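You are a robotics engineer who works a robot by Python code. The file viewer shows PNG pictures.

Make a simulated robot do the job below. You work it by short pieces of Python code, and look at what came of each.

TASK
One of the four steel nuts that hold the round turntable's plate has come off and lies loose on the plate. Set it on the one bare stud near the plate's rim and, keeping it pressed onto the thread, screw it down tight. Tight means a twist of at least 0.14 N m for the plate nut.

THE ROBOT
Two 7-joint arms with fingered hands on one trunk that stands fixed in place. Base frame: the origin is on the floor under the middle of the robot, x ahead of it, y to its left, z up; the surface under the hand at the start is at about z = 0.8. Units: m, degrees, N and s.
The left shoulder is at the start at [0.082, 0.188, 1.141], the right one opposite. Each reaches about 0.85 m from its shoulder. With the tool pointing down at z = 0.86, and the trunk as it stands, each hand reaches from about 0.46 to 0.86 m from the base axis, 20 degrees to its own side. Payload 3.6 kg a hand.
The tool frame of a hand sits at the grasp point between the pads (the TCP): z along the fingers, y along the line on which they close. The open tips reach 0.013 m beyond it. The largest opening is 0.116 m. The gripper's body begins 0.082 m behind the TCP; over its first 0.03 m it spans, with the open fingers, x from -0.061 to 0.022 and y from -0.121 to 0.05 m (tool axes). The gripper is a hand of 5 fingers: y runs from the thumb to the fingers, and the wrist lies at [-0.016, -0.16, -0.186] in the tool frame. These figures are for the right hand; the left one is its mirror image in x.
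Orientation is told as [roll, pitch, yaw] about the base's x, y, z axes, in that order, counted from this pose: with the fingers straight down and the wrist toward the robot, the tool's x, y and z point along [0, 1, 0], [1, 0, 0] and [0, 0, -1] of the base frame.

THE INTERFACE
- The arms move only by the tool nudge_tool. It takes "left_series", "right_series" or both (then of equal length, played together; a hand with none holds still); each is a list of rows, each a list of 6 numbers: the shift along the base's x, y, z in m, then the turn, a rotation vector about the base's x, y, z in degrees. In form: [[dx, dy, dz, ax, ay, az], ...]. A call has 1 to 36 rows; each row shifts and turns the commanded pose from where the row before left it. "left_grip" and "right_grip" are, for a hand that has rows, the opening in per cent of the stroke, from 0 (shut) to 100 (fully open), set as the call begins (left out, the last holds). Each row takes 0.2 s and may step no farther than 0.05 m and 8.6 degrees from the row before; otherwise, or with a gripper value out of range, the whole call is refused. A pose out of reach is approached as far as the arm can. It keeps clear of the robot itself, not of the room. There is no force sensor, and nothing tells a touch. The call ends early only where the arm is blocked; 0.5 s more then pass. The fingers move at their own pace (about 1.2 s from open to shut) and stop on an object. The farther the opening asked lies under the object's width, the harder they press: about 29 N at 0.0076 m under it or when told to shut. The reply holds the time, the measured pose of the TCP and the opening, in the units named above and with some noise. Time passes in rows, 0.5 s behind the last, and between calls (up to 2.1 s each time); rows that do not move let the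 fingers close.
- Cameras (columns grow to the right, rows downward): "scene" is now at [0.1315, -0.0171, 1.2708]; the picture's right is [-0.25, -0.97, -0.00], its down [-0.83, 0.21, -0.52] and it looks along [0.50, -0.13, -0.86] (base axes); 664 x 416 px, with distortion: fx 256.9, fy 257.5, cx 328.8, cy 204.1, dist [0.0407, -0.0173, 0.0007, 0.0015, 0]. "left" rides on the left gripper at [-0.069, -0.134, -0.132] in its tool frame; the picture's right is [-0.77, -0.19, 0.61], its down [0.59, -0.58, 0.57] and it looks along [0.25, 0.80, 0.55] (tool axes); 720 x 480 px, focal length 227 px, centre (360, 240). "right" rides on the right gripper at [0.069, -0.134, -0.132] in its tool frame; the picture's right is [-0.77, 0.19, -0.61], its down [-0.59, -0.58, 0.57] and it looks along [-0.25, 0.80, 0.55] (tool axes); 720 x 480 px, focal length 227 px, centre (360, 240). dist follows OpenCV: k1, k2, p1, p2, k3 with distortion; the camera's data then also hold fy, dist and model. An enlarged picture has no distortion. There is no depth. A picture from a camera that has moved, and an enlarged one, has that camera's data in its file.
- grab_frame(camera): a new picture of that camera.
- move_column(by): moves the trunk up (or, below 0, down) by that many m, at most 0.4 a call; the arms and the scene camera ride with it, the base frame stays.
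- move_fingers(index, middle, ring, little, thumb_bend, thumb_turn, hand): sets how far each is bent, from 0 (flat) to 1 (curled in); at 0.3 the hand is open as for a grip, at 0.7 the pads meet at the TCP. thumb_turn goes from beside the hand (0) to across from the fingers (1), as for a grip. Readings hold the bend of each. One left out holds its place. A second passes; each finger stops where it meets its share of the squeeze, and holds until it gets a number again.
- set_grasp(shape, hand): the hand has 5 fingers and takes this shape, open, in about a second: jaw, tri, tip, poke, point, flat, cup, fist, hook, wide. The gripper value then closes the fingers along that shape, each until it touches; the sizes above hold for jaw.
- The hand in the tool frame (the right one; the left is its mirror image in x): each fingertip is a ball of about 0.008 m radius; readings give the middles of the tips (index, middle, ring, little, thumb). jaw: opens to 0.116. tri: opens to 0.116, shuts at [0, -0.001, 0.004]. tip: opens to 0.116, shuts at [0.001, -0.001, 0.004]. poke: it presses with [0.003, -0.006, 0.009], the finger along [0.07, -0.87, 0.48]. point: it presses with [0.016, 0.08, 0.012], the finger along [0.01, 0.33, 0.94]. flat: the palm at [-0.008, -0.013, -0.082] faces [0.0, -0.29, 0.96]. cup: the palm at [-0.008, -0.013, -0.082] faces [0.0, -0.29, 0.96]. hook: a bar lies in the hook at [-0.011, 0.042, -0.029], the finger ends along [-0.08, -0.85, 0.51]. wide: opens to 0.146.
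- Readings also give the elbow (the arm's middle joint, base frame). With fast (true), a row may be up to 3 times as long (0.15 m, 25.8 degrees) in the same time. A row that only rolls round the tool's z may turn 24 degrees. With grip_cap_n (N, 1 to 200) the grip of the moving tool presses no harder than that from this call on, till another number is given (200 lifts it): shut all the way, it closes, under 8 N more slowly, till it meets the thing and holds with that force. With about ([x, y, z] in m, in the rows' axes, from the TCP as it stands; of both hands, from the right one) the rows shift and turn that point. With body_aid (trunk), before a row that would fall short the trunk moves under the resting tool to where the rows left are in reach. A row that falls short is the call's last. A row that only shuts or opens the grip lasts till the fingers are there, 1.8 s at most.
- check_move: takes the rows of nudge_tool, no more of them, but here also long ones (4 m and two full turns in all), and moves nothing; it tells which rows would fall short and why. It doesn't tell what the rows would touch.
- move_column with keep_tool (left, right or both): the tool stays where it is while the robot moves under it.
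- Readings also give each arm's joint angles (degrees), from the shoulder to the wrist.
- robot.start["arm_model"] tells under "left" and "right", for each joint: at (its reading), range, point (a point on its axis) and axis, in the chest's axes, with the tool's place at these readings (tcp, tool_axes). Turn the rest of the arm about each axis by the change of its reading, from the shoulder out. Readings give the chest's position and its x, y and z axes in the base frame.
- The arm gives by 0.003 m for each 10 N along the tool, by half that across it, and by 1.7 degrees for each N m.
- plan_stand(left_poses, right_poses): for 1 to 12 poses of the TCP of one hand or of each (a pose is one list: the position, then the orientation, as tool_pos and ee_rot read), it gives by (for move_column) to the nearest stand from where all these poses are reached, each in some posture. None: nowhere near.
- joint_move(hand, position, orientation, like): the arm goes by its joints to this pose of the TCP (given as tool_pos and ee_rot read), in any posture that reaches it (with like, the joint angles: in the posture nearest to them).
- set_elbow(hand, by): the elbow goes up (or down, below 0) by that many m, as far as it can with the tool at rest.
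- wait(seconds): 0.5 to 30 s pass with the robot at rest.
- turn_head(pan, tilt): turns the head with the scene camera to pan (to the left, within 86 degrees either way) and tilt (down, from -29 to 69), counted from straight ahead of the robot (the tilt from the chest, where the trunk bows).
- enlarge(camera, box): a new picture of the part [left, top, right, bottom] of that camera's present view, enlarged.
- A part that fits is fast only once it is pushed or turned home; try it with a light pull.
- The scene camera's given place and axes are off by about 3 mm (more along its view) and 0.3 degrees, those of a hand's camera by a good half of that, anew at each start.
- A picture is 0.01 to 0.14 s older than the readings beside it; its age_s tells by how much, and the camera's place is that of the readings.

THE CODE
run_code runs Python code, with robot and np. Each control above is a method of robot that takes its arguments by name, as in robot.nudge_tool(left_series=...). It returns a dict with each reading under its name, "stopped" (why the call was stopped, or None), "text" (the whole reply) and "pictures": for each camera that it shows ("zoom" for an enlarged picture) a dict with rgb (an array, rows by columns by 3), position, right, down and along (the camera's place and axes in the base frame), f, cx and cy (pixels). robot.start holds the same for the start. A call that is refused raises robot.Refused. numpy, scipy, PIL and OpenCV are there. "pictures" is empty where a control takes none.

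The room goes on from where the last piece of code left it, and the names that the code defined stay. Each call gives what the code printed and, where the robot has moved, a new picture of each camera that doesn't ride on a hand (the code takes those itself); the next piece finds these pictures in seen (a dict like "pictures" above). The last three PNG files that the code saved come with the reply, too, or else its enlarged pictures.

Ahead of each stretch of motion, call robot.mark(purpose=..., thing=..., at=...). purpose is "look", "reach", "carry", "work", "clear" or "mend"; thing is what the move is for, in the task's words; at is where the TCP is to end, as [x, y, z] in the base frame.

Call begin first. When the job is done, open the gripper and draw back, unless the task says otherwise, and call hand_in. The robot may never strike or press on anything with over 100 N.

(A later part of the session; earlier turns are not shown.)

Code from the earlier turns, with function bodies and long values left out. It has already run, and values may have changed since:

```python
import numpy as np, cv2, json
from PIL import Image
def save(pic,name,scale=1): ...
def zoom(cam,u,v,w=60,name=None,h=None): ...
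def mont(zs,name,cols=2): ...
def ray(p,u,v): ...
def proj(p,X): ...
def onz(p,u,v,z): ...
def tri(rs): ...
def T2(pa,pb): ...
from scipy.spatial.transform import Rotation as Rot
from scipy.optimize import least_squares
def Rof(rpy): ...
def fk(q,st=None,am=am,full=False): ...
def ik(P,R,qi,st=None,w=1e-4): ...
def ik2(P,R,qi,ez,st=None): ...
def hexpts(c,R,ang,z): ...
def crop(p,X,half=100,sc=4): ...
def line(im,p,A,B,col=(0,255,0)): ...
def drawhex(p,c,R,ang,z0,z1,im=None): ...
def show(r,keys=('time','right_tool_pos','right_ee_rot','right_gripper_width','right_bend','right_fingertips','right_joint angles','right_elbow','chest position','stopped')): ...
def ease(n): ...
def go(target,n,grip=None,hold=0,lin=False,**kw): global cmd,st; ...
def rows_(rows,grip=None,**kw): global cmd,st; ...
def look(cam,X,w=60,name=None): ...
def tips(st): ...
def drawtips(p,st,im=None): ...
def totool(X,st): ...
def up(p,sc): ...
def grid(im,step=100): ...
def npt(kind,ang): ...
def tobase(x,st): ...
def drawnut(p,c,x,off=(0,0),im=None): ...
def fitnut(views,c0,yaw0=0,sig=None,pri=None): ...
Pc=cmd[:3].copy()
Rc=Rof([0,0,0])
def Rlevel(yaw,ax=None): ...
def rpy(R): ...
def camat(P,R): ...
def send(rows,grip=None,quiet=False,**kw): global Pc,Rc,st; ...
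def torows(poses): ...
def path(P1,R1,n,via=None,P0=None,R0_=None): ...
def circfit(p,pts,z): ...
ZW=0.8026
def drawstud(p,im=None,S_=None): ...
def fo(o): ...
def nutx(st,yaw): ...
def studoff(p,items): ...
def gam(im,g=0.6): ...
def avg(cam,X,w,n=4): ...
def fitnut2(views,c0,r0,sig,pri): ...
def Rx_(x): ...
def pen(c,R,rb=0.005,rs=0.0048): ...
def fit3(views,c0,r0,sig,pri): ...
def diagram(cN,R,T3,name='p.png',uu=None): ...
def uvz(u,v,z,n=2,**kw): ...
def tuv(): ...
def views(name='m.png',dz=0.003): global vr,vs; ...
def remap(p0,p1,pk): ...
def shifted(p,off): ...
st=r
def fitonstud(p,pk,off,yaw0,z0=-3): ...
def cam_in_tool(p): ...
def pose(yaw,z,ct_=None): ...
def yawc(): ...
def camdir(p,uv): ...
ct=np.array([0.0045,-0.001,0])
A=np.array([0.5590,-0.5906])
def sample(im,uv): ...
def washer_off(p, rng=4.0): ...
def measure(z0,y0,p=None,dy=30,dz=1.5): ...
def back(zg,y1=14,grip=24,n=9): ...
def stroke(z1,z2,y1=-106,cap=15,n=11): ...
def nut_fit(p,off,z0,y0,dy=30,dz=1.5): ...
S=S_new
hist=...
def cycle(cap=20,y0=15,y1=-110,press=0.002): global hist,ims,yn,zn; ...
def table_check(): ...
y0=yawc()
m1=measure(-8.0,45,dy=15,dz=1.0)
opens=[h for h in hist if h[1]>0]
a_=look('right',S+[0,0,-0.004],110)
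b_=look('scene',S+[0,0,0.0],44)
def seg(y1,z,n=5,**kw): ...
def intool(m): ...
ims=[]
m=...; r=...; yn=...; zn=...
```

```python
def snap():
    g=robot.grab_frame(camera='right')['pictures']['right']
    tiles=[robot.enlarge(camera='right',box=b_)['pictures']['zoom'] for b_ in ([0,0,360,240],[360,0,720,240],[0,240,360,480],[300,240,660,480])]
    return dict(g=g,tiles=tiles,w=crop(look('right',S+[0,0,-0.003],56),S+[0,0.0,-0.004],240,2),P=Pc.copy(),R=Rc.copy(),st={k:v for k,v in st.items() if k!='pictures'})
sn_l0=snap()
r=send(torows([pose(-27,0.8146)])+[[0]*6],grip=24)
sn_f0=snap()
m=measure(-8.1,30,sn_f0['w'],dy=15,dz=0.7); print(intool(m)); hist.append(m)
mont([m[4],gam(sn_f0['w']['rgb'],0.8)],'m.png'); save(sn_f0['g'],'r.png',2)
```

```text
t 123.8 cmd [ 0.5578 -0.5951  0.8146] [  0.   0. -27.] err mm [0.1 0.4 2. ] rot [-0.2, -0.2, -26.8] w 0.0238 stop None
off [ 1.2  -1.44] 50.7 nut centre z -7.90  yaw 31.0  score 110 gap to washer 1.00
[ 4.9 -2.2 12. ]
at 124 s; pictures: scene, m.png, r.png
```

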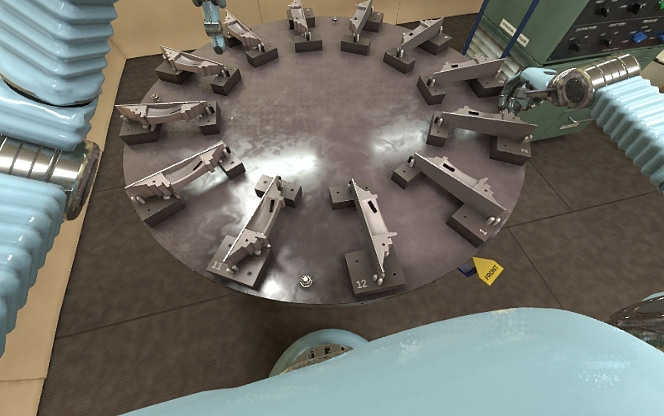

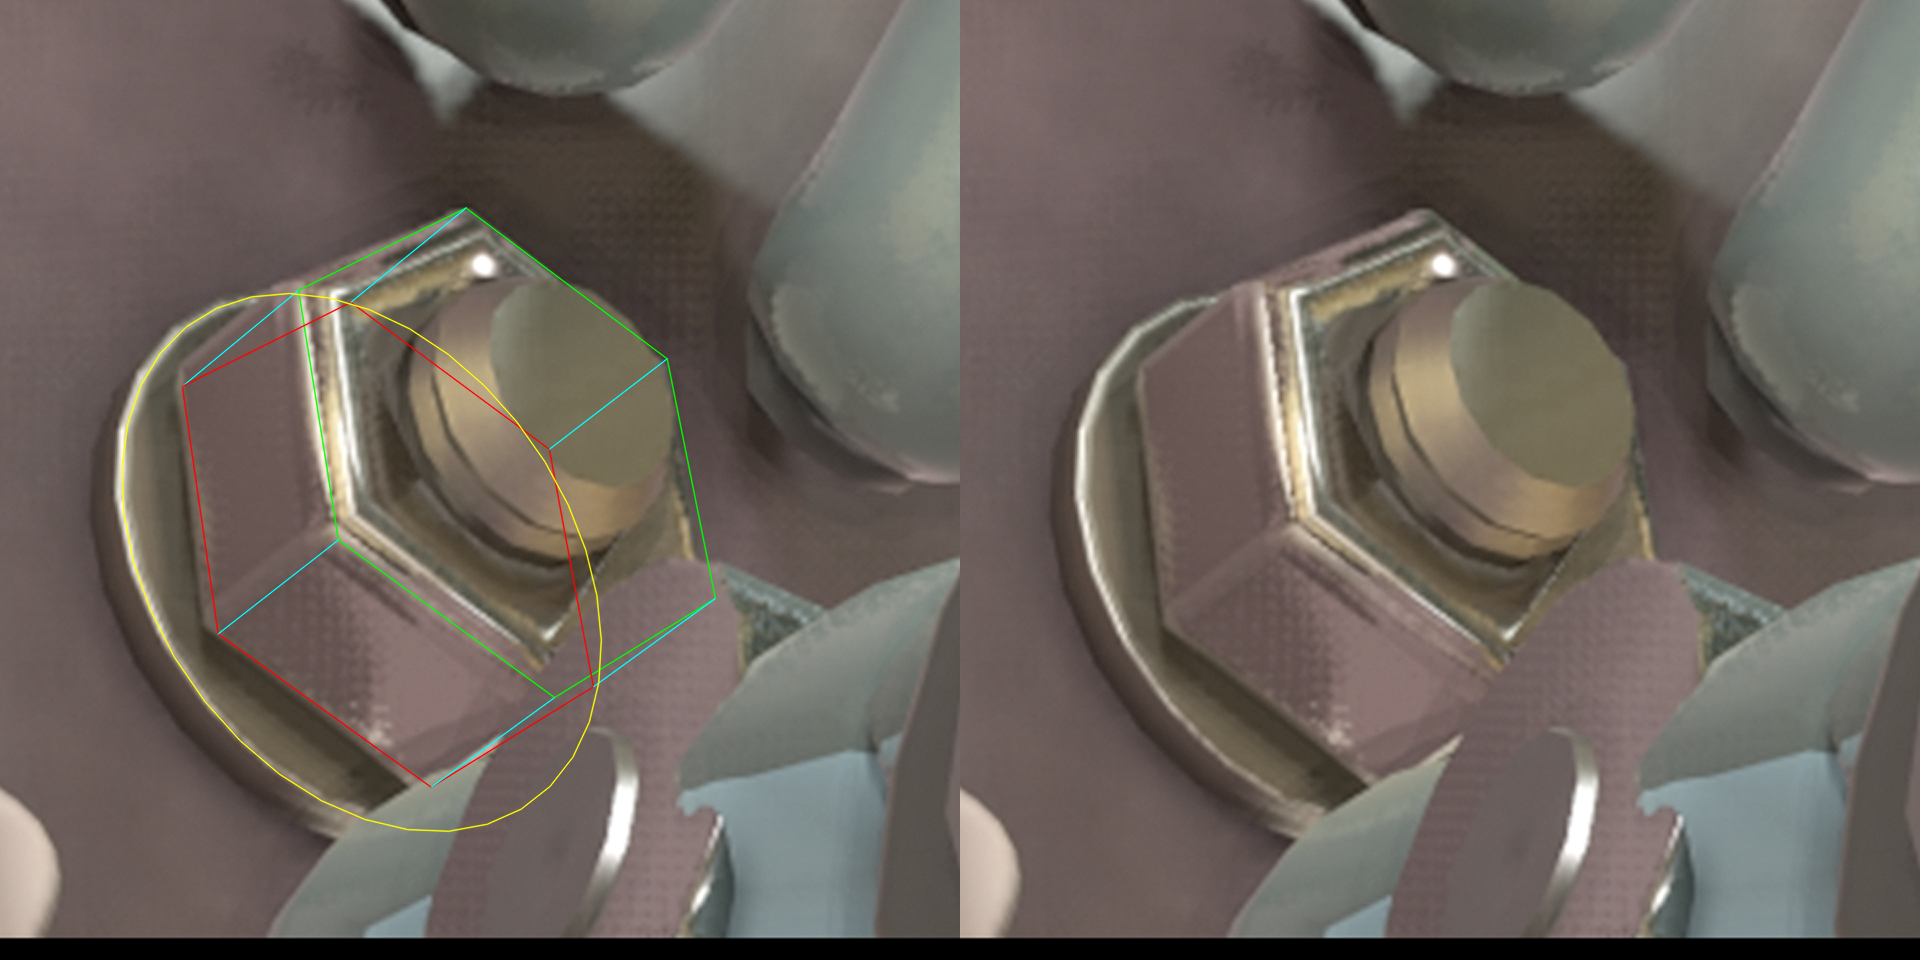

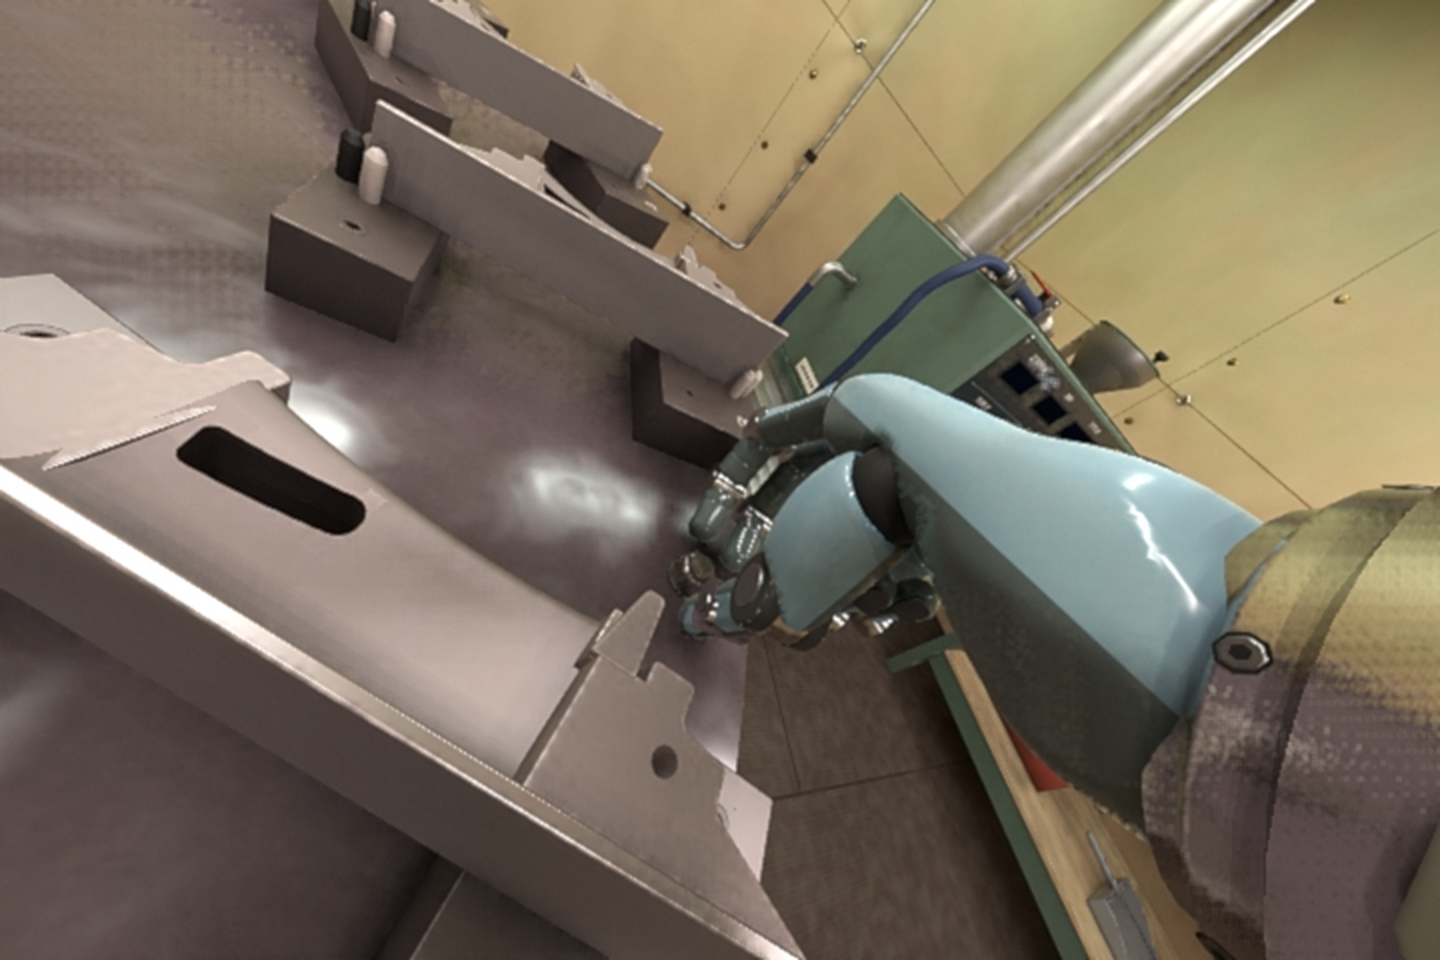

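```python
S_keep=S.copy()
def other(cam,guess,w):
    ps=[look(cam,guess+[0,0,-0.006],w) for _ in range(1)]; return ps[0]
gl=robot.grab_frame(camera='left')['pictures']['left']
o1=other('scene',np.array([0.849,0.295,0.8157]),30); o2=other('scene',np.array([1.147,-0.294,0.8157]),30); o3=other('left',np.array([1.147,-0.294,0.8157]),36)
c1_=crop(o1,np.array([0.849,0.295,0.809]),60,8); c2_=crop(o2,np.array([1.147,-0.294,0.809]),50,9.6); c3_=crop(o3,np.array([1.147,-0.294,0.809]),110,4.36)
mont([grid(gam(c['rgb'],0.8)) for c in (c1_,c2_,c3_)],'m.png')
```

```text
at 124 s; pictures: m.png
```

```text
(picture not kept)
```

```python
def heights(p,Sg,topc,tc,bc,wr_,yaw0):
    S0=onz(p,*topc,Sg[2]); az=np.degrees(np.arctan2(*(p['position']-S0)[[1,0]]))
    def f(x):
        res=[]
        for pts,z in ((tc,x[1]),(bc,x[2])):
            for k,u,v in pts:
                an=np.radians(az+x[0]+60*k); res+=list((onz(p,u,v,S0[2]+z/1000)[:2]-S0[:2])*1000-x[4]*np.array([np.cos(an),np.sin(an)]))
        for u,v in wr_: res.append(np.linalg.norm(onz(p,u,v,S0[2]+x[3]/1000)[:2]-S0[:2])*1000-10.35)
        res.append((x[4]-9.15)*3); res.append((x[3]+13.1)*0.01)
        return res
    s=least_squares(f,[yaw0,-5,-12,-13,9.2]); print('yaw,zt,zb,zw,R',s.x,'rms',np.sqrt(np.mean(s.fun**2)))
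heights(c2_,[0,0,0.8157],(485,170),[(0,380,595),(1,752,560),(-1,95,455)],[(0,378,912),(1,745,870),(-1,95,770)],[(50,810),(90,865),(160,915),(240,945),(720,945),(810,905),(880,845)],-12)
heights(c1_,[0,0,0.8157],(318,220),[(-1,200,700),(0,645,615),(1,880,350)],[(0,825,890)],[(850,955),(950,900)],20)
heights(c3_,[0,0,0.8157],(518,405),[(-1,372,640),(0,568,605),(1,752,440)],[(-1,420,765),(0,628,732),(1,822,570)],[(400,795),(470,815),(550,800),(680,740),(790,660),(860,570),(878,510)],0)
heights(sn_f0['w'],[0,0,0.8157],(582,382),[(-1,292,290),(0,332,535)],[(-1,182,372),(0,203,625)],[(235,298),(185,327),(140,380),(120,440),(120,510),(140,590),(185,680),(240,742),(310,798)],-30)
```

```text
yaw,zt,zb,zw,R [-16.1217  -5.3632 -12.2362 -13.2227   9.2743] rms 0.21098781408547854
yaw,zt,zb,zw,R [  7.9     -5.3012 -12.4436 -13.2553   9.1842] rms 0.18619063754187173
yaw,zt,zb,zw,R [ -6.4785  -4.3907 -11.255  -12.5391   9.2664] rms 0.2789505805473084
yaw,zt,zb,zw,R [ -8.8402  -5.1361 -12.1545 -13.4779   9.2112] rms 0.17823386810219136
at 124 s; pictures: none, as the robot has not moved
```

```python
S=S_keep.copy()
def pose(yaw,z,ct_=None):
    R=Rof([-1.5,-2,yaw]); return np.array([A[0],A[1],z])-R@(ct if ct_ is None else ct_),R
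P1,R1=pose(-47,0.8130)
r=send(torows(path(P1,R1,4)),grip_cap_n=200)
m=measure(-8.0,31,dy=15,dz=0.7); print(intool(m)); ims=[m[4]]
r=robot.move_fingers(index=0.8,thumb_bend=0.8,hand='right'); st=r; print(r['right_bend'],r['right_fingertips'],(np.array(r['right_tool_pos'])-Pc)*1000,r['text'][:300])
m=measure(-8.0,31,dy=15,dz=0.7); print(intool(m)); ims.append(m[4])
mont(ims,'m.png')
```

```text
t 125.7 cmd [ 0.5564 -0.5944  0.8132] [ -1.5  -2.  -47. ] err mm [-1.1 -0.8  0.9] rot [-1.3, -1.9, -47.0] w 0.0262 stop None
off [ 0.66 -0.4 ] 47.9 nut centre z -8.07  yaw 29.5  score 119 gap to washer 0.83
[ 4.6 -0.5 12. ]
[0.67, 0.6, 0.95, 0.96, 0.68, 1.0] [[0.0088, 0.0143, 0.0021], [-0.0094, 0.022, 0.004], [-0.0245, -0.0264, -0.0519], [-0.0365, -0.029, -0.0604], [0.0011, -0.0122, 0.0043]] [-3.5888  0.2958  0.7474] time: 126.7
left_tool_pos: [0.5972, 0.0384, 1.0732]
left_ee_rot: [0.1, 0.1, 0.0]
left_gripper_width: 0.1158
left_shape: jaw
left_bend: [0.3, 0.3, 0.3, 0.3, 0.3, 0.98]
left_fingertips: [[-0.0084, 0.0662, 0.0048], [0.0095, 0.0664, 0.0055], [0.0276, 0.0662, 0.0002], [0.045, 0.0655, -0.0194], [0.0003, -
off [0.4  0.04] 45.8 nut centre z -8.05  yaw 29.0  score 112 gap to washer 0.85
[ 4.5  2.1 12. ]
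at 127 s; pictures: scene, m.png
```

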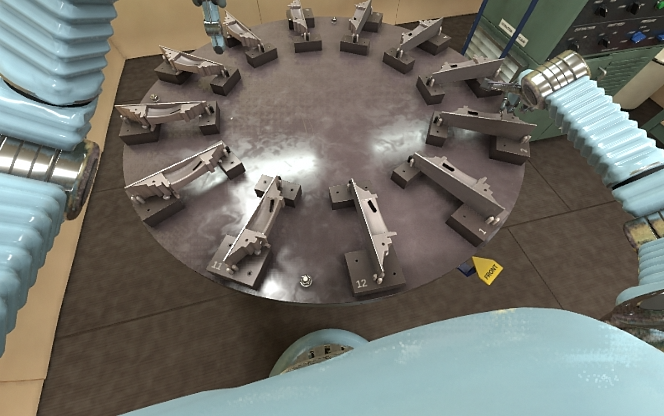

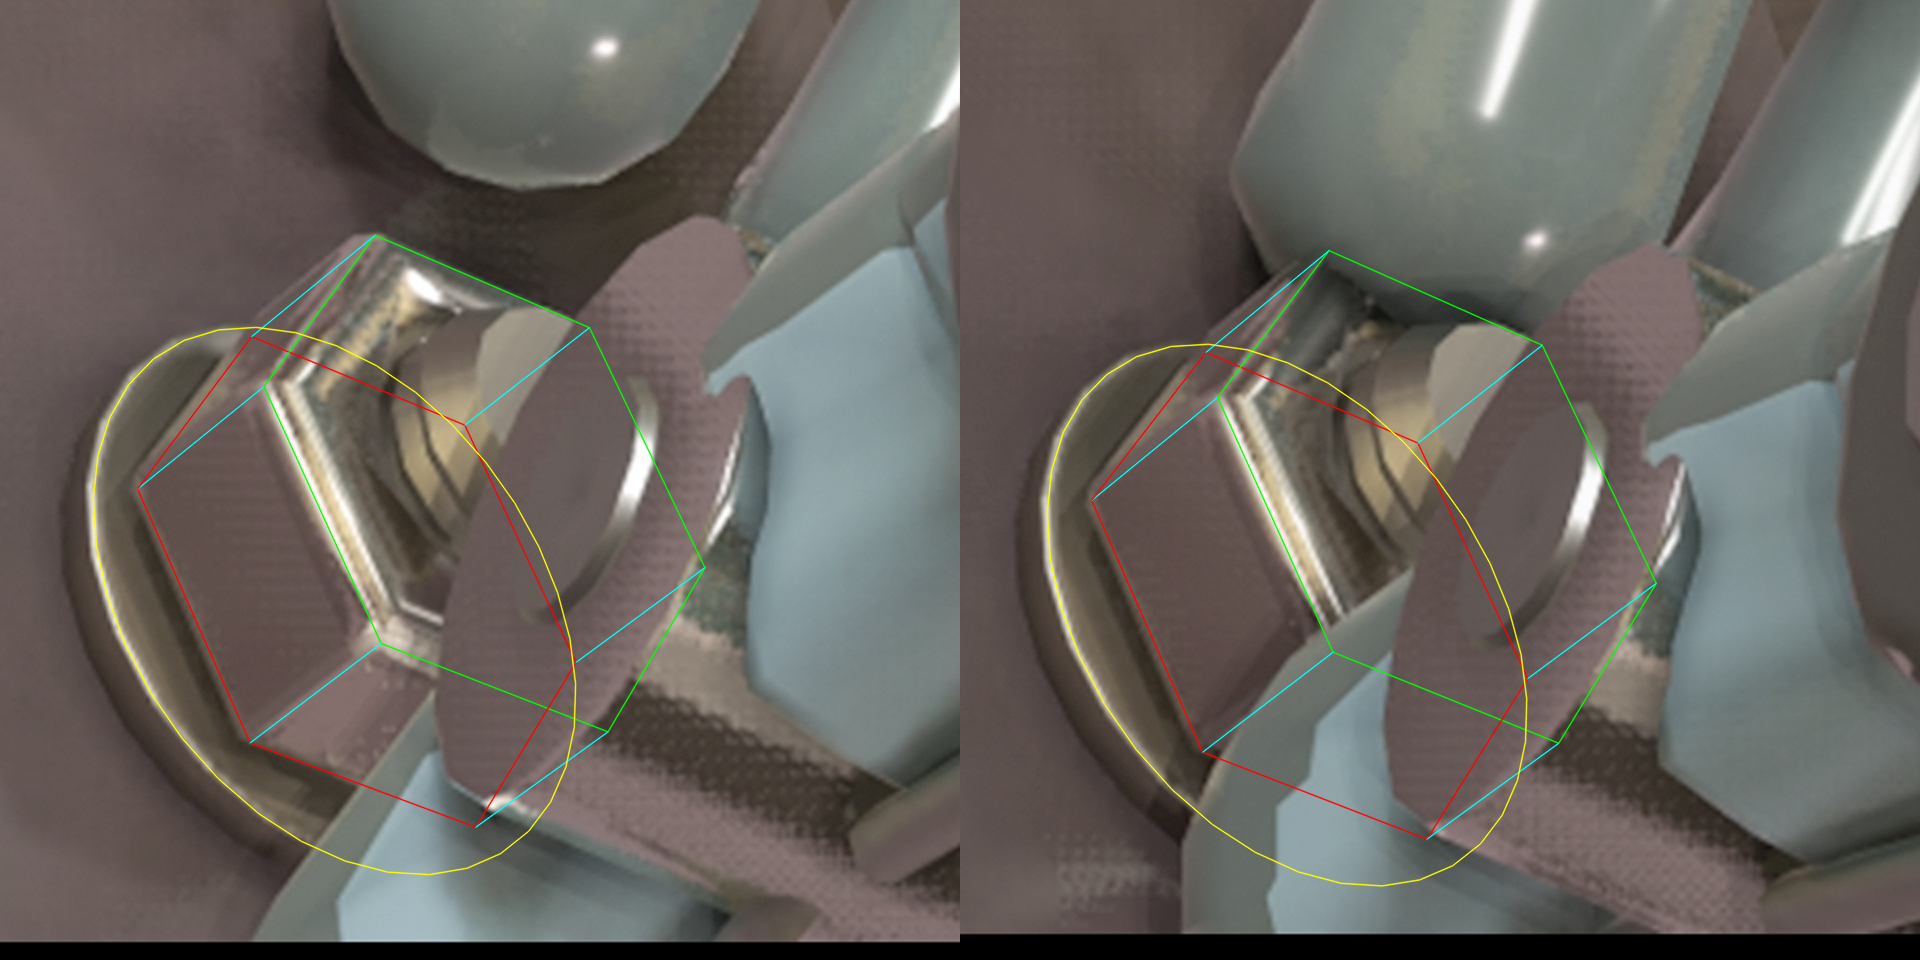

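```python
ct=np.array([0.0045,0.001,0])
def pose(yaw,z,ct_=None):
    R=Rof([-1.0,1.0,yaw]); return np.array([A[0],A[1],z])-R@(ct if ct_ is None else ct_),R
P1,R1=pose(-49,0.8115); P2,R2=pose(-62,0.8112)
poses=path(P1,R1,2); poses+=path(P2,R2,4,P0=P1,R0_=R1)
r=send(torows(poses)); print(r['right_bend'],r['right_fingertips'])
sn1=snap(); m=measure(-8.0,22,sn1['w'],dy=15,dz=0.7); print(intool(m)); mont([m[4],gam(m[3]['rgb'],0.8)],'m.png')
```

```text
t 128.2 cmd [ 0.5546 -0.5918  0.8113] [ -1.   1. -62.] err mm [-1.4  0.8  0.5] rot [-0.8, 1.0, -61.5] w 0.012 stop None
[0.66, 0.6, 0.95, 0.96, 0.67, 1.0] [[0.01, 0.0146, 0.0016], [-0.01, 0.0227, 0.0042], [-0.0245, -0.0264, -0.0519], [-0.0365, -0.029, -0.0604], [-0.002, -0.0095, 0.0024]]
off [1.58 0.16] 36.9 nut centre z -8.00  yaw 27.5  score 92 gap to washer 0.90
[ 2.9  4.4 12. ]
at 128 s; pictures: scene, m.png
```

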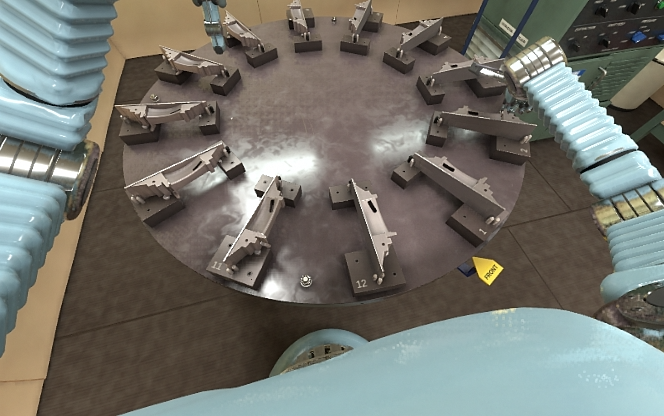

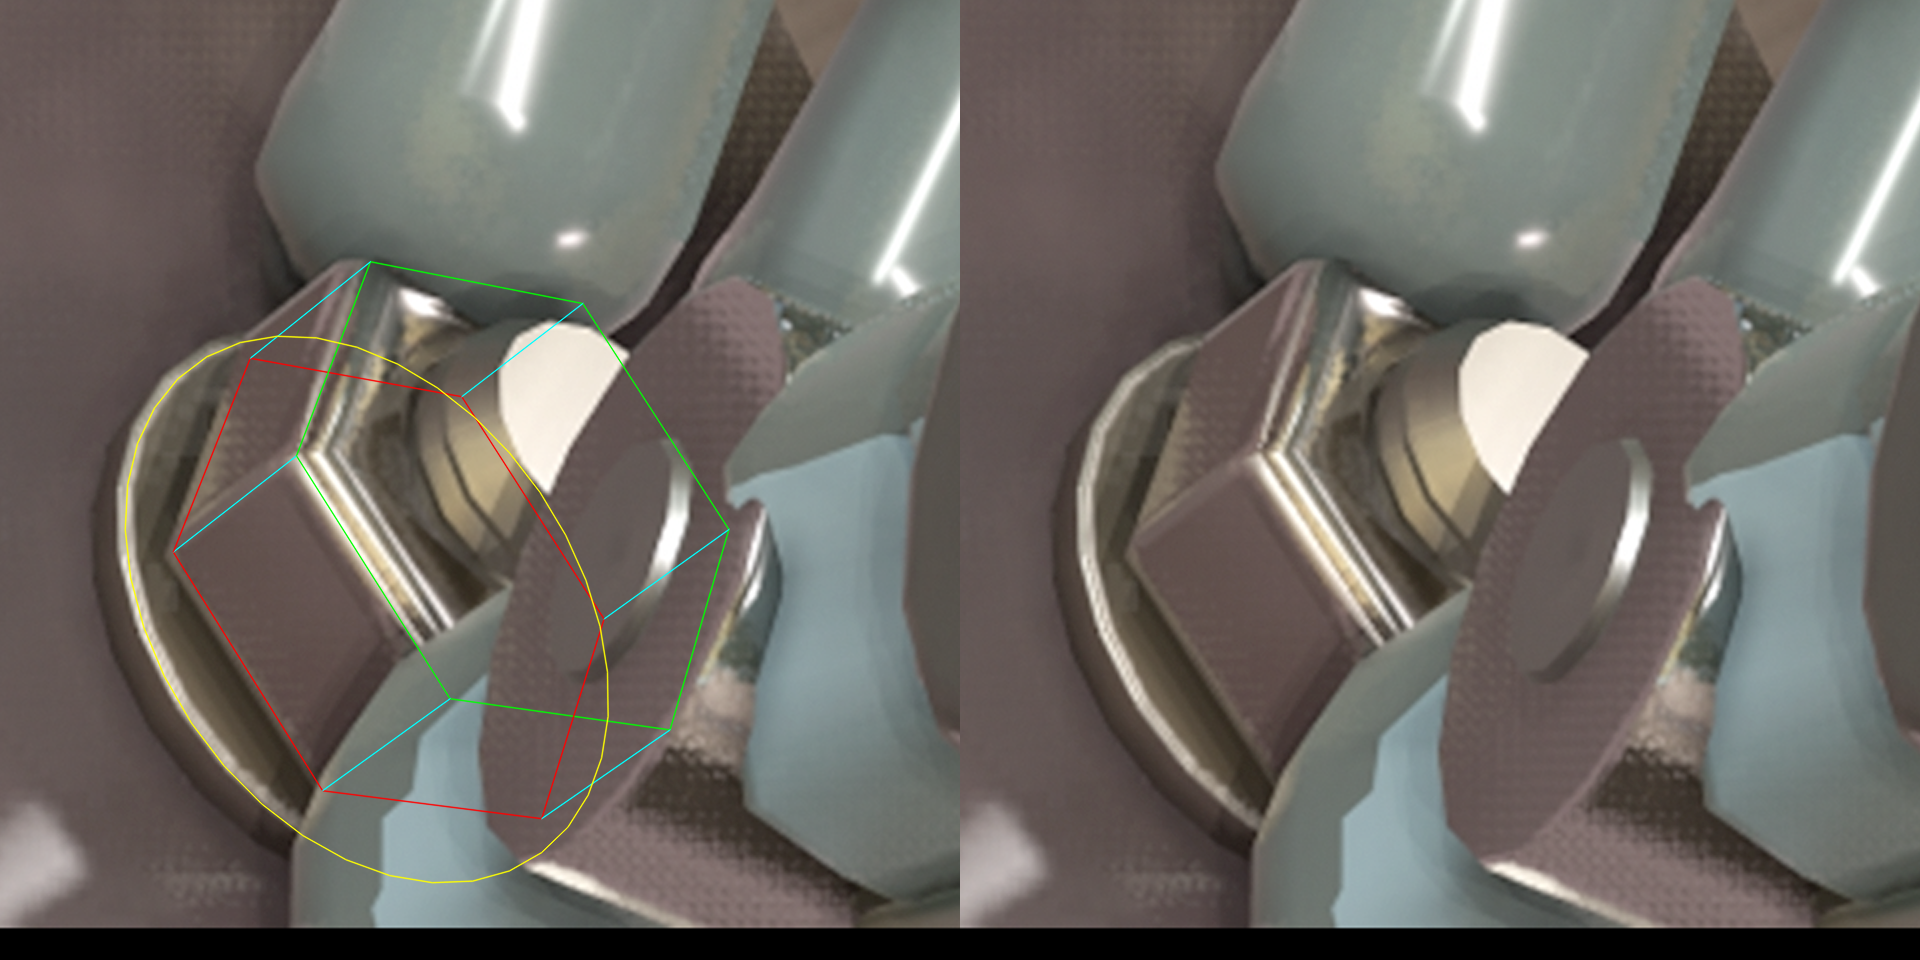

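```python
P2,R2=pose(-71,0.8112)
r=send(torows(path(P2,R2,3))); print(r['right_bend'],r['right_fingertips'])
sn2=snap(); m=measure(-8.0,22,sn2['w'],dy=15,dz=0.7); print(intool(m)); mont([m[4],gam(m[3]['rgb'],0.8)],'m.png')
```

```text
t 129.1 cmd [ 0.5544 -0.5911  0.8113] [ -1.   1. -71.] err mm [-1.1  0.6  0.3] rot [-0.9, 0.9, -70.2] w 0.0121 stop None
[0.66, 0.6, 0.95, 0.96, 0.67, 1.0] [[0.01, 0.0146, 0.0016], [-0.01, 0.0227, 0.0042], [-0.0245, -0.0264, -0.0519], [-0.0365, -0.029, -0.0604], [-0.0022, -0.0103, 0.0031]]
off [0.82 0.3 ] 40.9 nut centre z -8.25  yaw 22.5  score 82 gap to washer 0.65
[ 2.8  4.6 12. ]
at 129 s; pictures: scene, m.png
```

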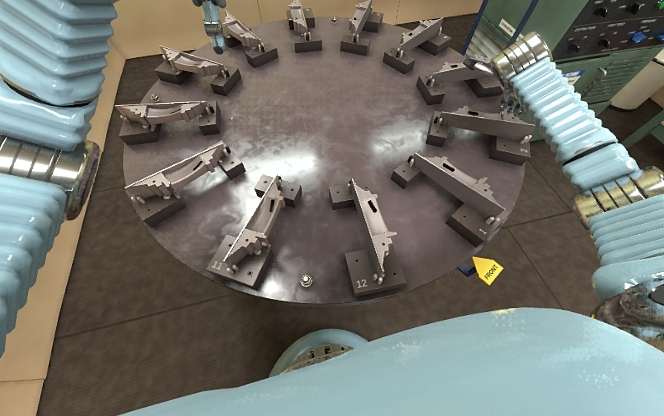

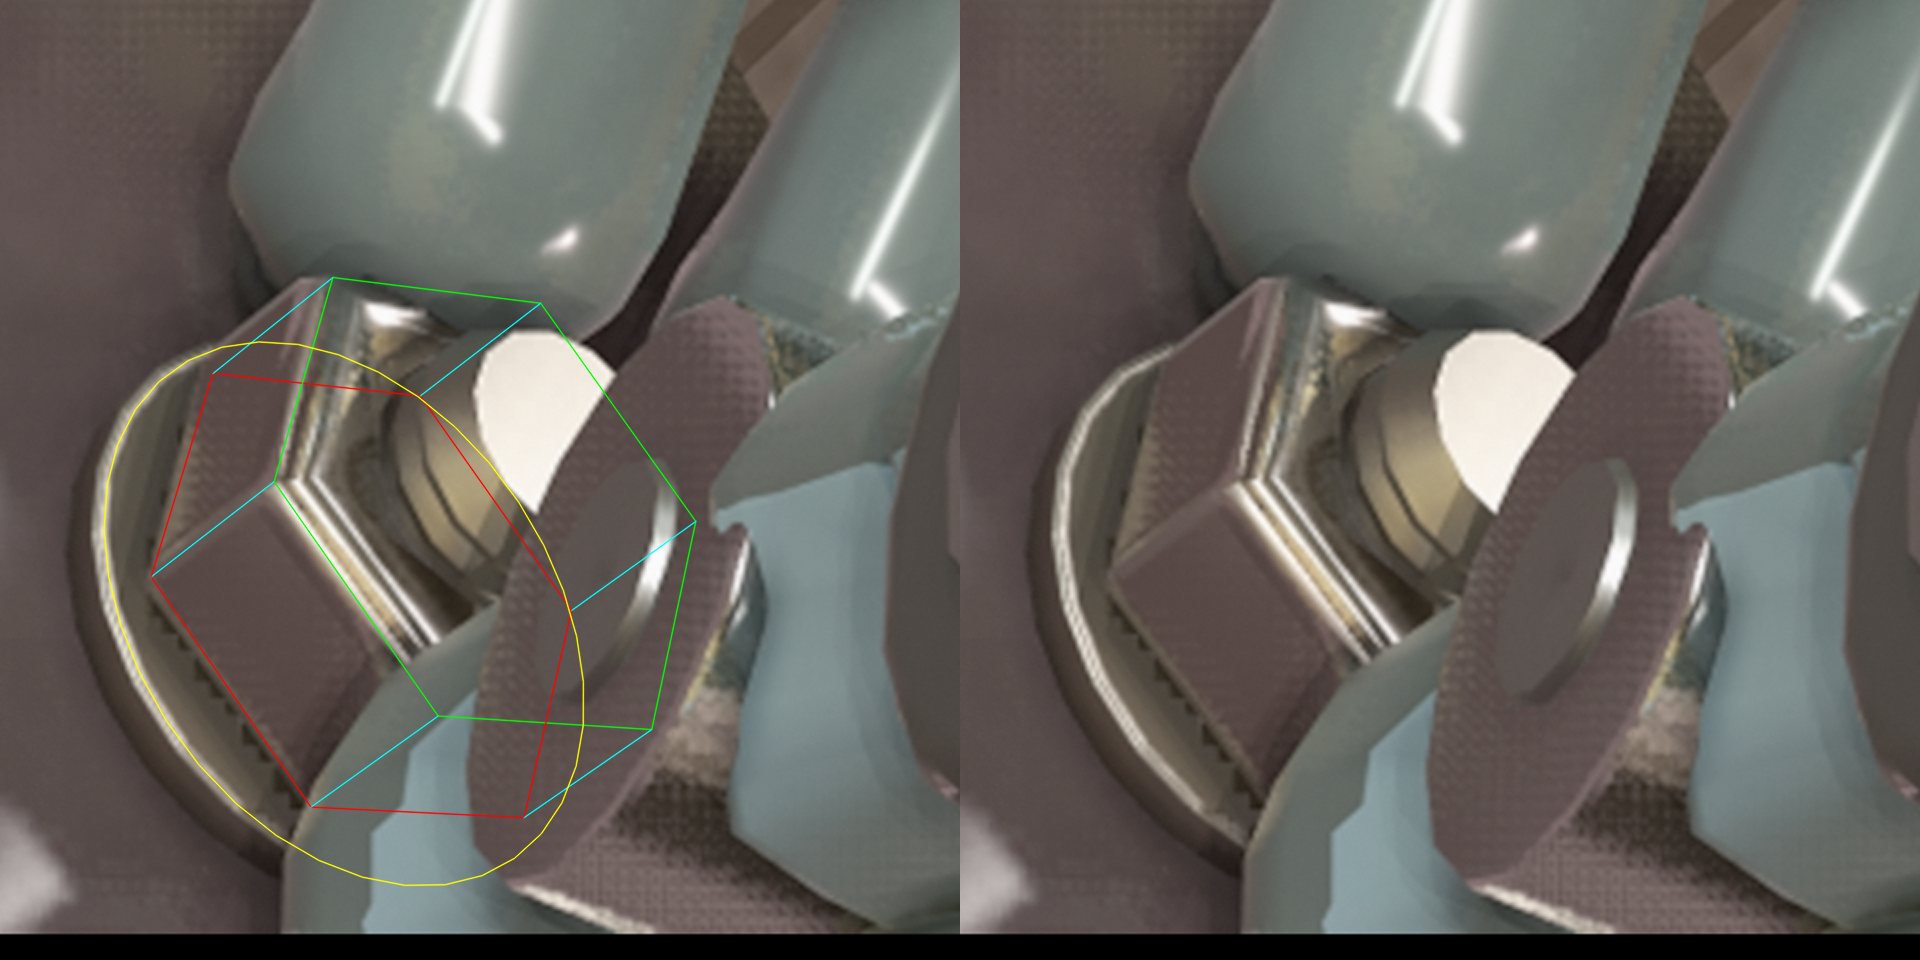

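```python
robot.mark(purpose='clear',thing='plate nut',at=[0.53,-0.55,0.97])
P2,R2=pose(-71,0.8150)
r=send([[0]*6]+torows([(P2,R2)])+[[0]*6],grip=32); print(r['right_bend'],r['right_fingertips'],r['right_shape'])
sn3=snap(); m=measure(-8.0,22,sn3['w'],dy=15,dz=0.7); print(intool(m)); mont([m[4],gam(m[3]['rgb'],0.8)],'m.png')
def relpose(s0,s1):
    # rotation of the hand camera between two nearby states; depths of the features are fitted along
    X0=[];X1=[]
    for t0,t1 in zip(s0['tiles'],s1['tiles']):
        g0=cv2.cvtColor(t0['rgb'].astype(np.uint8),cv2.COLOR_RGB2GRAY);g1=cv2.cvtColor(t1['rgb'].astype(np.uint8),cv2.COLOR_RGB2GRAY)
        p0=cv2.goodFeaturesToTrack(g0,200,0.02,10)
        p1,ok,_=cv2.calcOpticalFlowPyrLK(g0,g1,p0,None,winSize=(15,15),maxLevel=4); pb,ok2,_=cv2.calcOpticalFlowPyrLK(g1,g0,p1,None,winSize=(15,15),maxLevel=4)
        k=(ok[:,0]==1)&(np.linalg.norm((pb-p0)[:,0],axis=1)<0.15)
        X0+=list((p0[k,0]-[t0['cx'],t0['cy']])/t0['f']);X1+=list((p1[k,0]-[t1['cx'],t1['cy']])/t1['f'])
    return np.array(X0),np.array(X1)
X0,X1=relpose(sn2,sn3); im=cv2.resize(sn2['g']['rgb'].astype(np.uint8),None,fx=2,fy=2)
for a_,b_ in zip(X0,X1):
    p_=(a_*227+[360,240])*2; q_=p_+(b_-a_)*227*2*4; cv2.arrowedLine(im,tuple(p_.astype(int)),tuple(q_.astype(int)),(0,255,0),1)
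Image.fromarray(im).save('r.png'); print(len(X0))
```

```text
t 131.6 cmd [ 0.5544 -0.5911  0.8151] [ -1.   1. -71.] err mm [-0.9 -1.4 -0.4] rot [-0.9, 0.9, -70.7] w 0.0378 stop None
[0.57, 0.57, 0.95, 0.96, 0.57, 1.0] [[0.0096, 0.0272, 0.005], [-0.01, 0.0264, 0.0037], [-0.0266, -0.027, -0.051], [-0.0368, -0.0296, -0.0599], [0.0002, -0.0277, 0.0041]] tri
off [ 0.5  -0.48] 46.7 nut centre z -8.15  yaw 25.0  score 84 gap to washer 0.75
[ 4.5 -0.1 12. ]
286
at 132 s; pictures: scene, m.png, r.png
```

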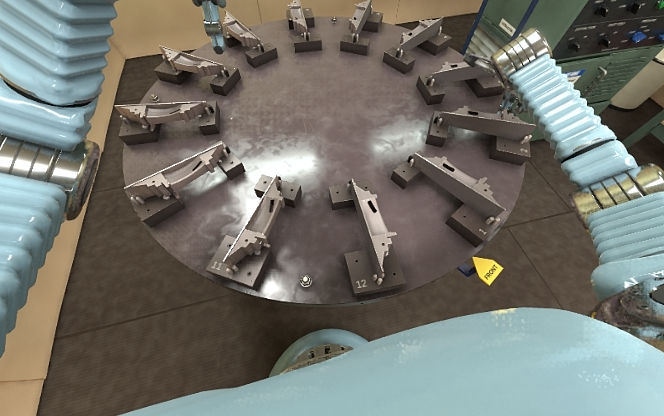

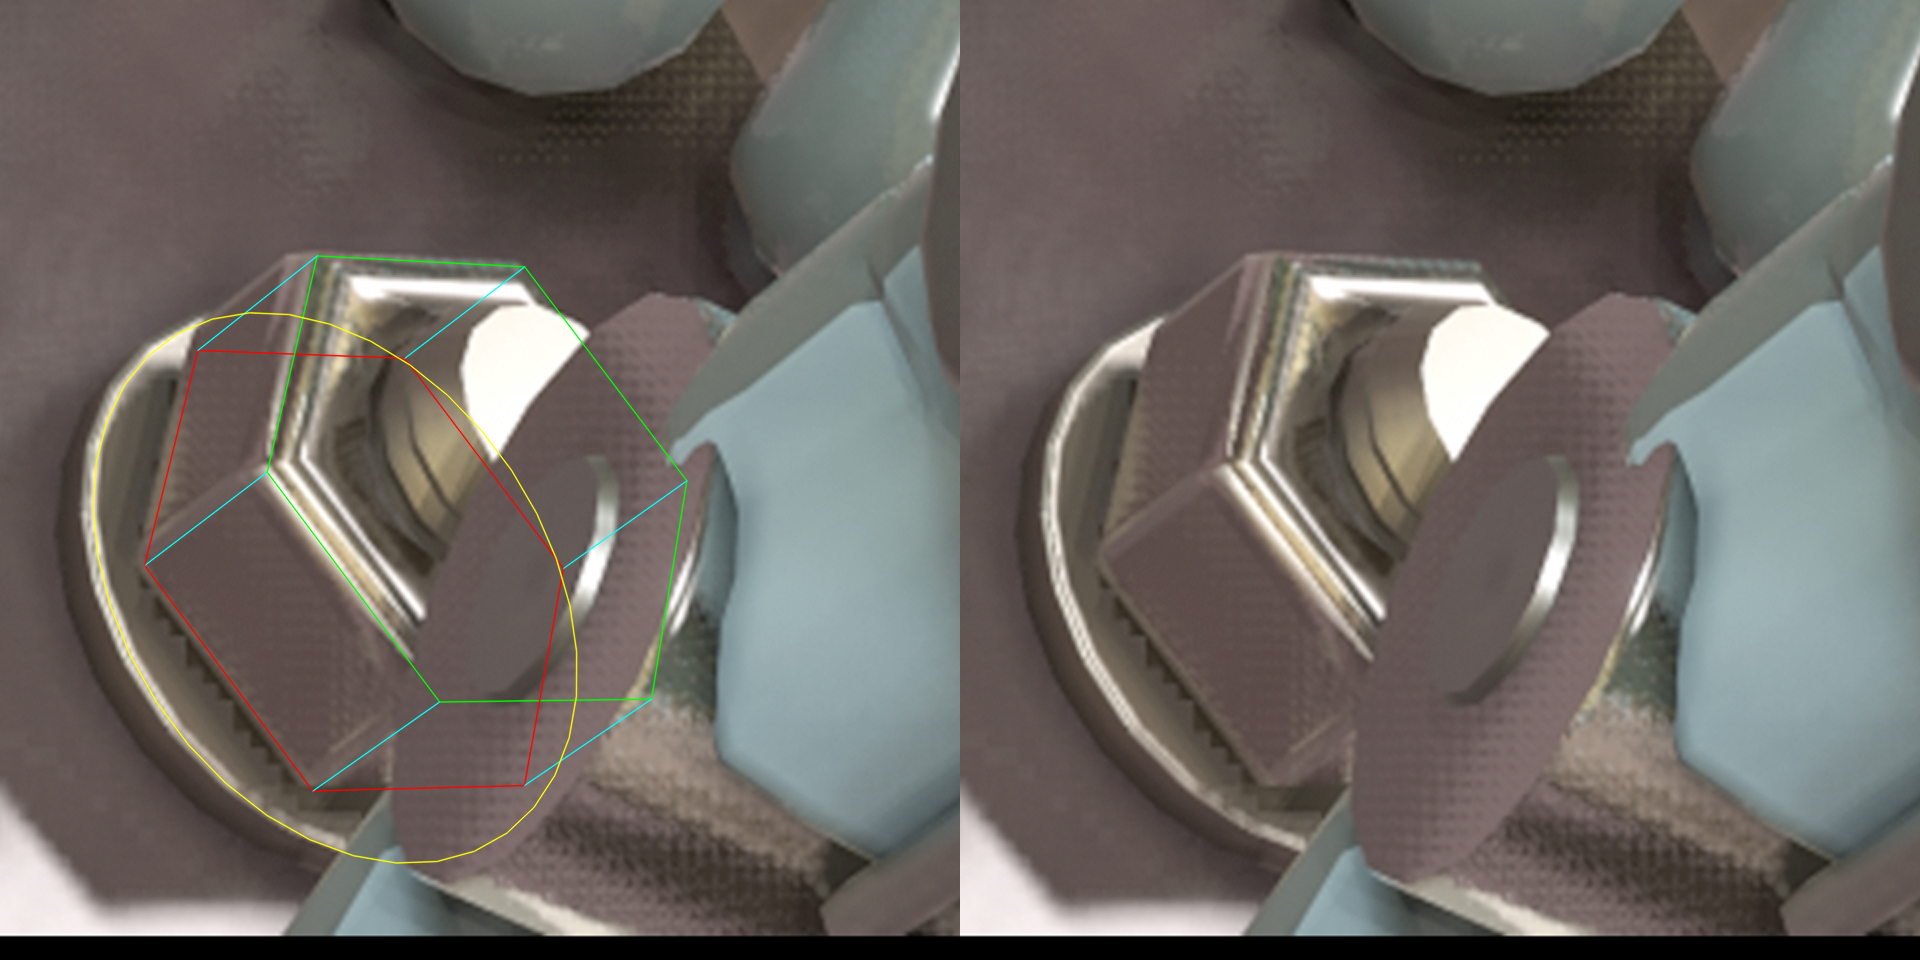

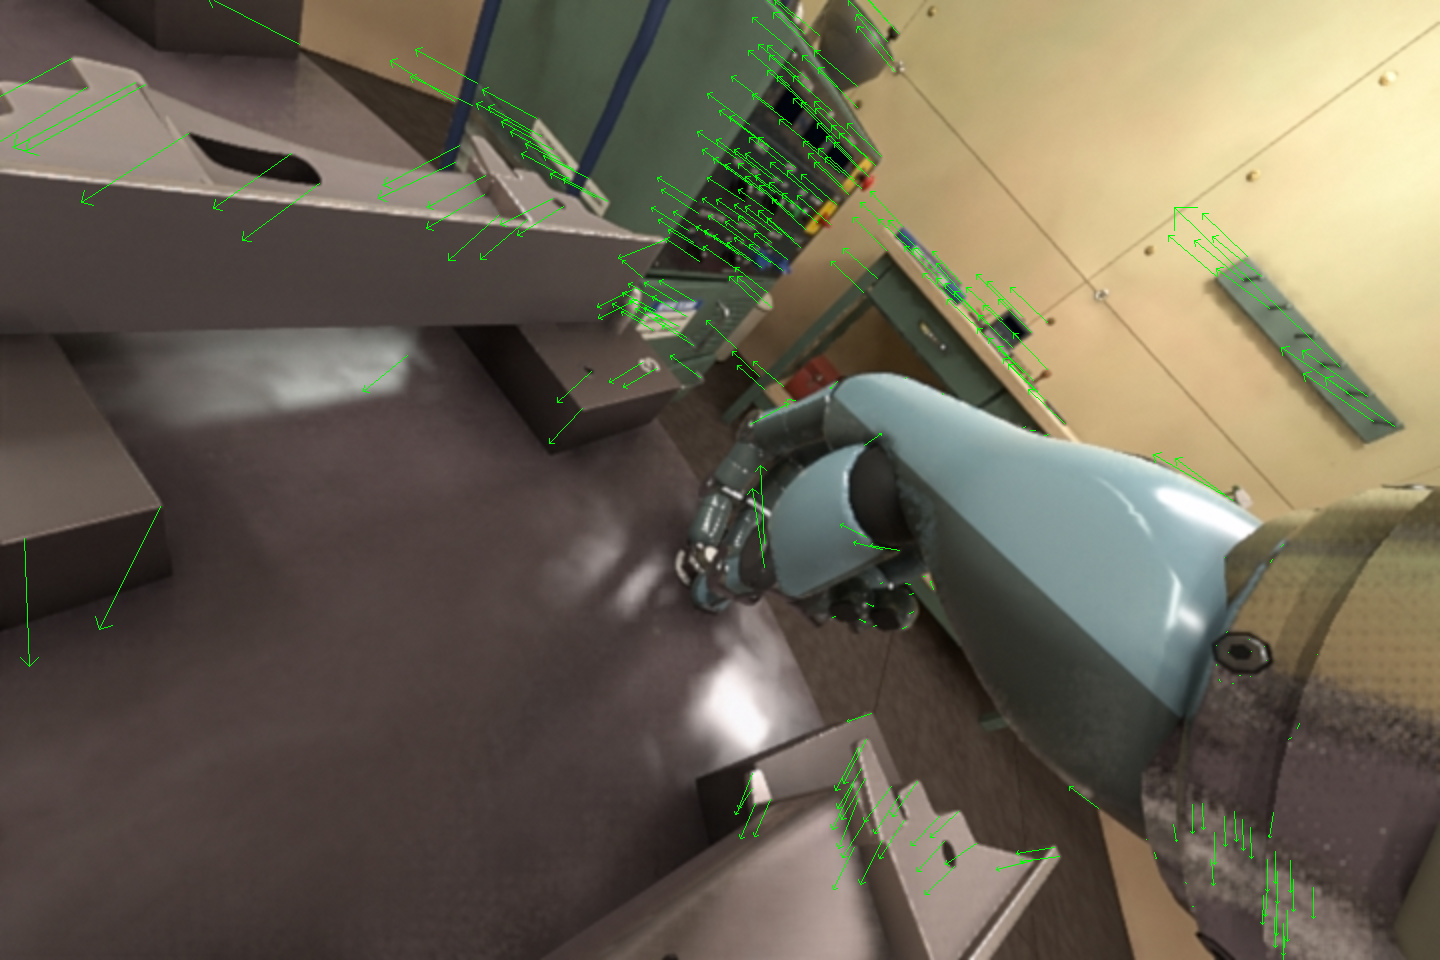

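```python
def solve_rel(s0,s1):
    X0,X1=relpose(s0,s1); g=s0['g']; B=np.array([g['right'],g['down'],g['along']]).T
    px=(X0*227+[360,240])*2
    far=((px[:,0]>700)&(px[:,1]<370)&(px[:,0]-700>(px[:,1]-240)*0))|((px[:,0]>1200)&(px[:,1]<440))
    far&=np.linalg.norm(X1-X0,axis=1)>0.004
    d0=np.c_[X0,np.ones(len(X0))];d0/=np.linalg.norm(d0,axis=1)[:,None];d1=np.c_[X1,np.ones(len(X1))];d1/=np.linalg.norm(d1,axis=1)[:,None]
    D0=d0@B.T;D1=d1@B.T
    near=(D0[:,2]<-0.25)&(((px[:,0]<660)&(px[:,1]>60)&(px[:,1]>0.33*px[:,0]+20))|((px[:,1]>700)&(px[:,0]<1060)))
    rng=np.where(far,1.3,0); rng[near]=(0.86-g['position'][2])/D0[near,2]; k=far|near
    def f(x):
        P=D0[k]*rng[k,None]-x[3:]/1000; P=Rot.from_rotvec(np.radians(x[:3])).inv().apply(P); P/=np.linalg.norm(P,axis=1)[:,None]
        return ((P-D1[k])*np.where(far[k],1,0.3)[:,None]).ravel()*227
    s=least_squares(f,np.zeros(6),loss='soft_l1',f_scale=0.1); print(far.sum(),near.sum(),'rot deg',s.x[:3],'camera shift mm',s.x[3:],'res px',np.median(np.abs(s.fun)))
    tcp=s.x[3:]/1000+np.cross(np.radians(s.x[:3]),s0['P']-g['position']); print('TCP shift mm',tcp*1000,'commanded',(s1['P']-s0['P'])*1000)
    return s.x
x_=solve_rel(sn2,sn3)
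print(sn2['st']['right_joint angles'],sn3['st']['right_joint angles'],sn2['st']['chest axes'],sn3['st']['chest axes'])
print(sn2['tiles'][0]['age_s'],sn2['tiles'][0]['along'],sn3['tiles'][0]['along'])
```

```text
121 49 rot deg [ 0.0569 -0.0852 -1.3091] camera shift mm [ 3.3092 -2.1792  3.1893] res px 0.10624319750909286
TCP shift mm [ 0.0967 -1.54    3.008 ] commanded [0.  0.  3.8]
[29.9, 54.5, -5.0, 77.0, 9.5, -83.5, 70.0] [30.2, 54.6, -4.9, 77.1, 9.6, -84.0, 69.9] [[0.9905, 0.0003, -0.1374], [-0.0003, 1.0, -0.0004], [0.1374, 0.0004, 0.9905]] [[0.9904, 0.0001, -0.1379], [0.0, 1.0, 0.0005], [0.1379, -0.0005, 0.9904]]
0.111 [ 0.0251 -0.8252 -0.5643] [ 0.0193 -0.8259 -0.5635]
at 132 s; pictures: none, as the robot has not moved
```

```python
robot.mark(purpose='clear',thing='plate nut',at=[0.53,-0.55,1.0])
r=send(torows(path(np.array([Pc[0],Pc[1],0.905]),Rof([0,0,-66]),5)))
r=send(torows(path(np.array([0.53,-0.55,1.0]),Rof([0,0,-40]),6)),grip=100); show(r)
table_check()
f1=look('right',S+[0,0,-0.006],44); f2=look('scene',S+[0,0,-0.004],40); f3=robot.enlarge(camera='scene',box=[100,0,560,320])['pictures']['zoom']
mont([f1,f2,f3],'m.png')
```

```text
t 133.0 cmd [ 0.5544 -0.5911  0.905 ] [  0.   0. -66.] err mm [0.4 0.4 2.4] rot [-0.1, 0.0, -65.7] w 0.0378 stop None
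t 135.4 cmd [ 0.53 -0.55  1.  ] [  0.   0. -40.] err mm [-1.4 -0.7 -0.6] rot [-0.2, -0.3, -39.9] w 0.1158 stop None
time 135.4
right_tool_pos [0.5286, -0.5507, 0.9994]
right_ee_rot [-0.2, -0.3, -39.9]
right_gripper_width 0.1158
right_bend [0.3, 0.3, 0.95, 0.96, 0.3, 0.98]
right_fingertips [[0.0085, 0.0658, 0.0038], [-0.0098, 0.0665, 0.0052], [-0.0266, -0.027, -0.051], [-0.0368, -0.0296, -0.0599], [-0.001, -0.0673, 0.0036]]
right_joint angles [19.8, 71.4, 17.0, 101.2, 39.4, -86.7, 42.7]
right_elbow [0.142, -0.4871, 1.0452]
chest position [0.0403, 0.0007, 1.1321]
stopped None
table nuts moved (mm) [(array([ 0.1, -0.1,  0. ]), 0.98), (array([-0. , -0.1,  0. ]), 0.98)]
at 135 s; pictures: scene, m.png
```

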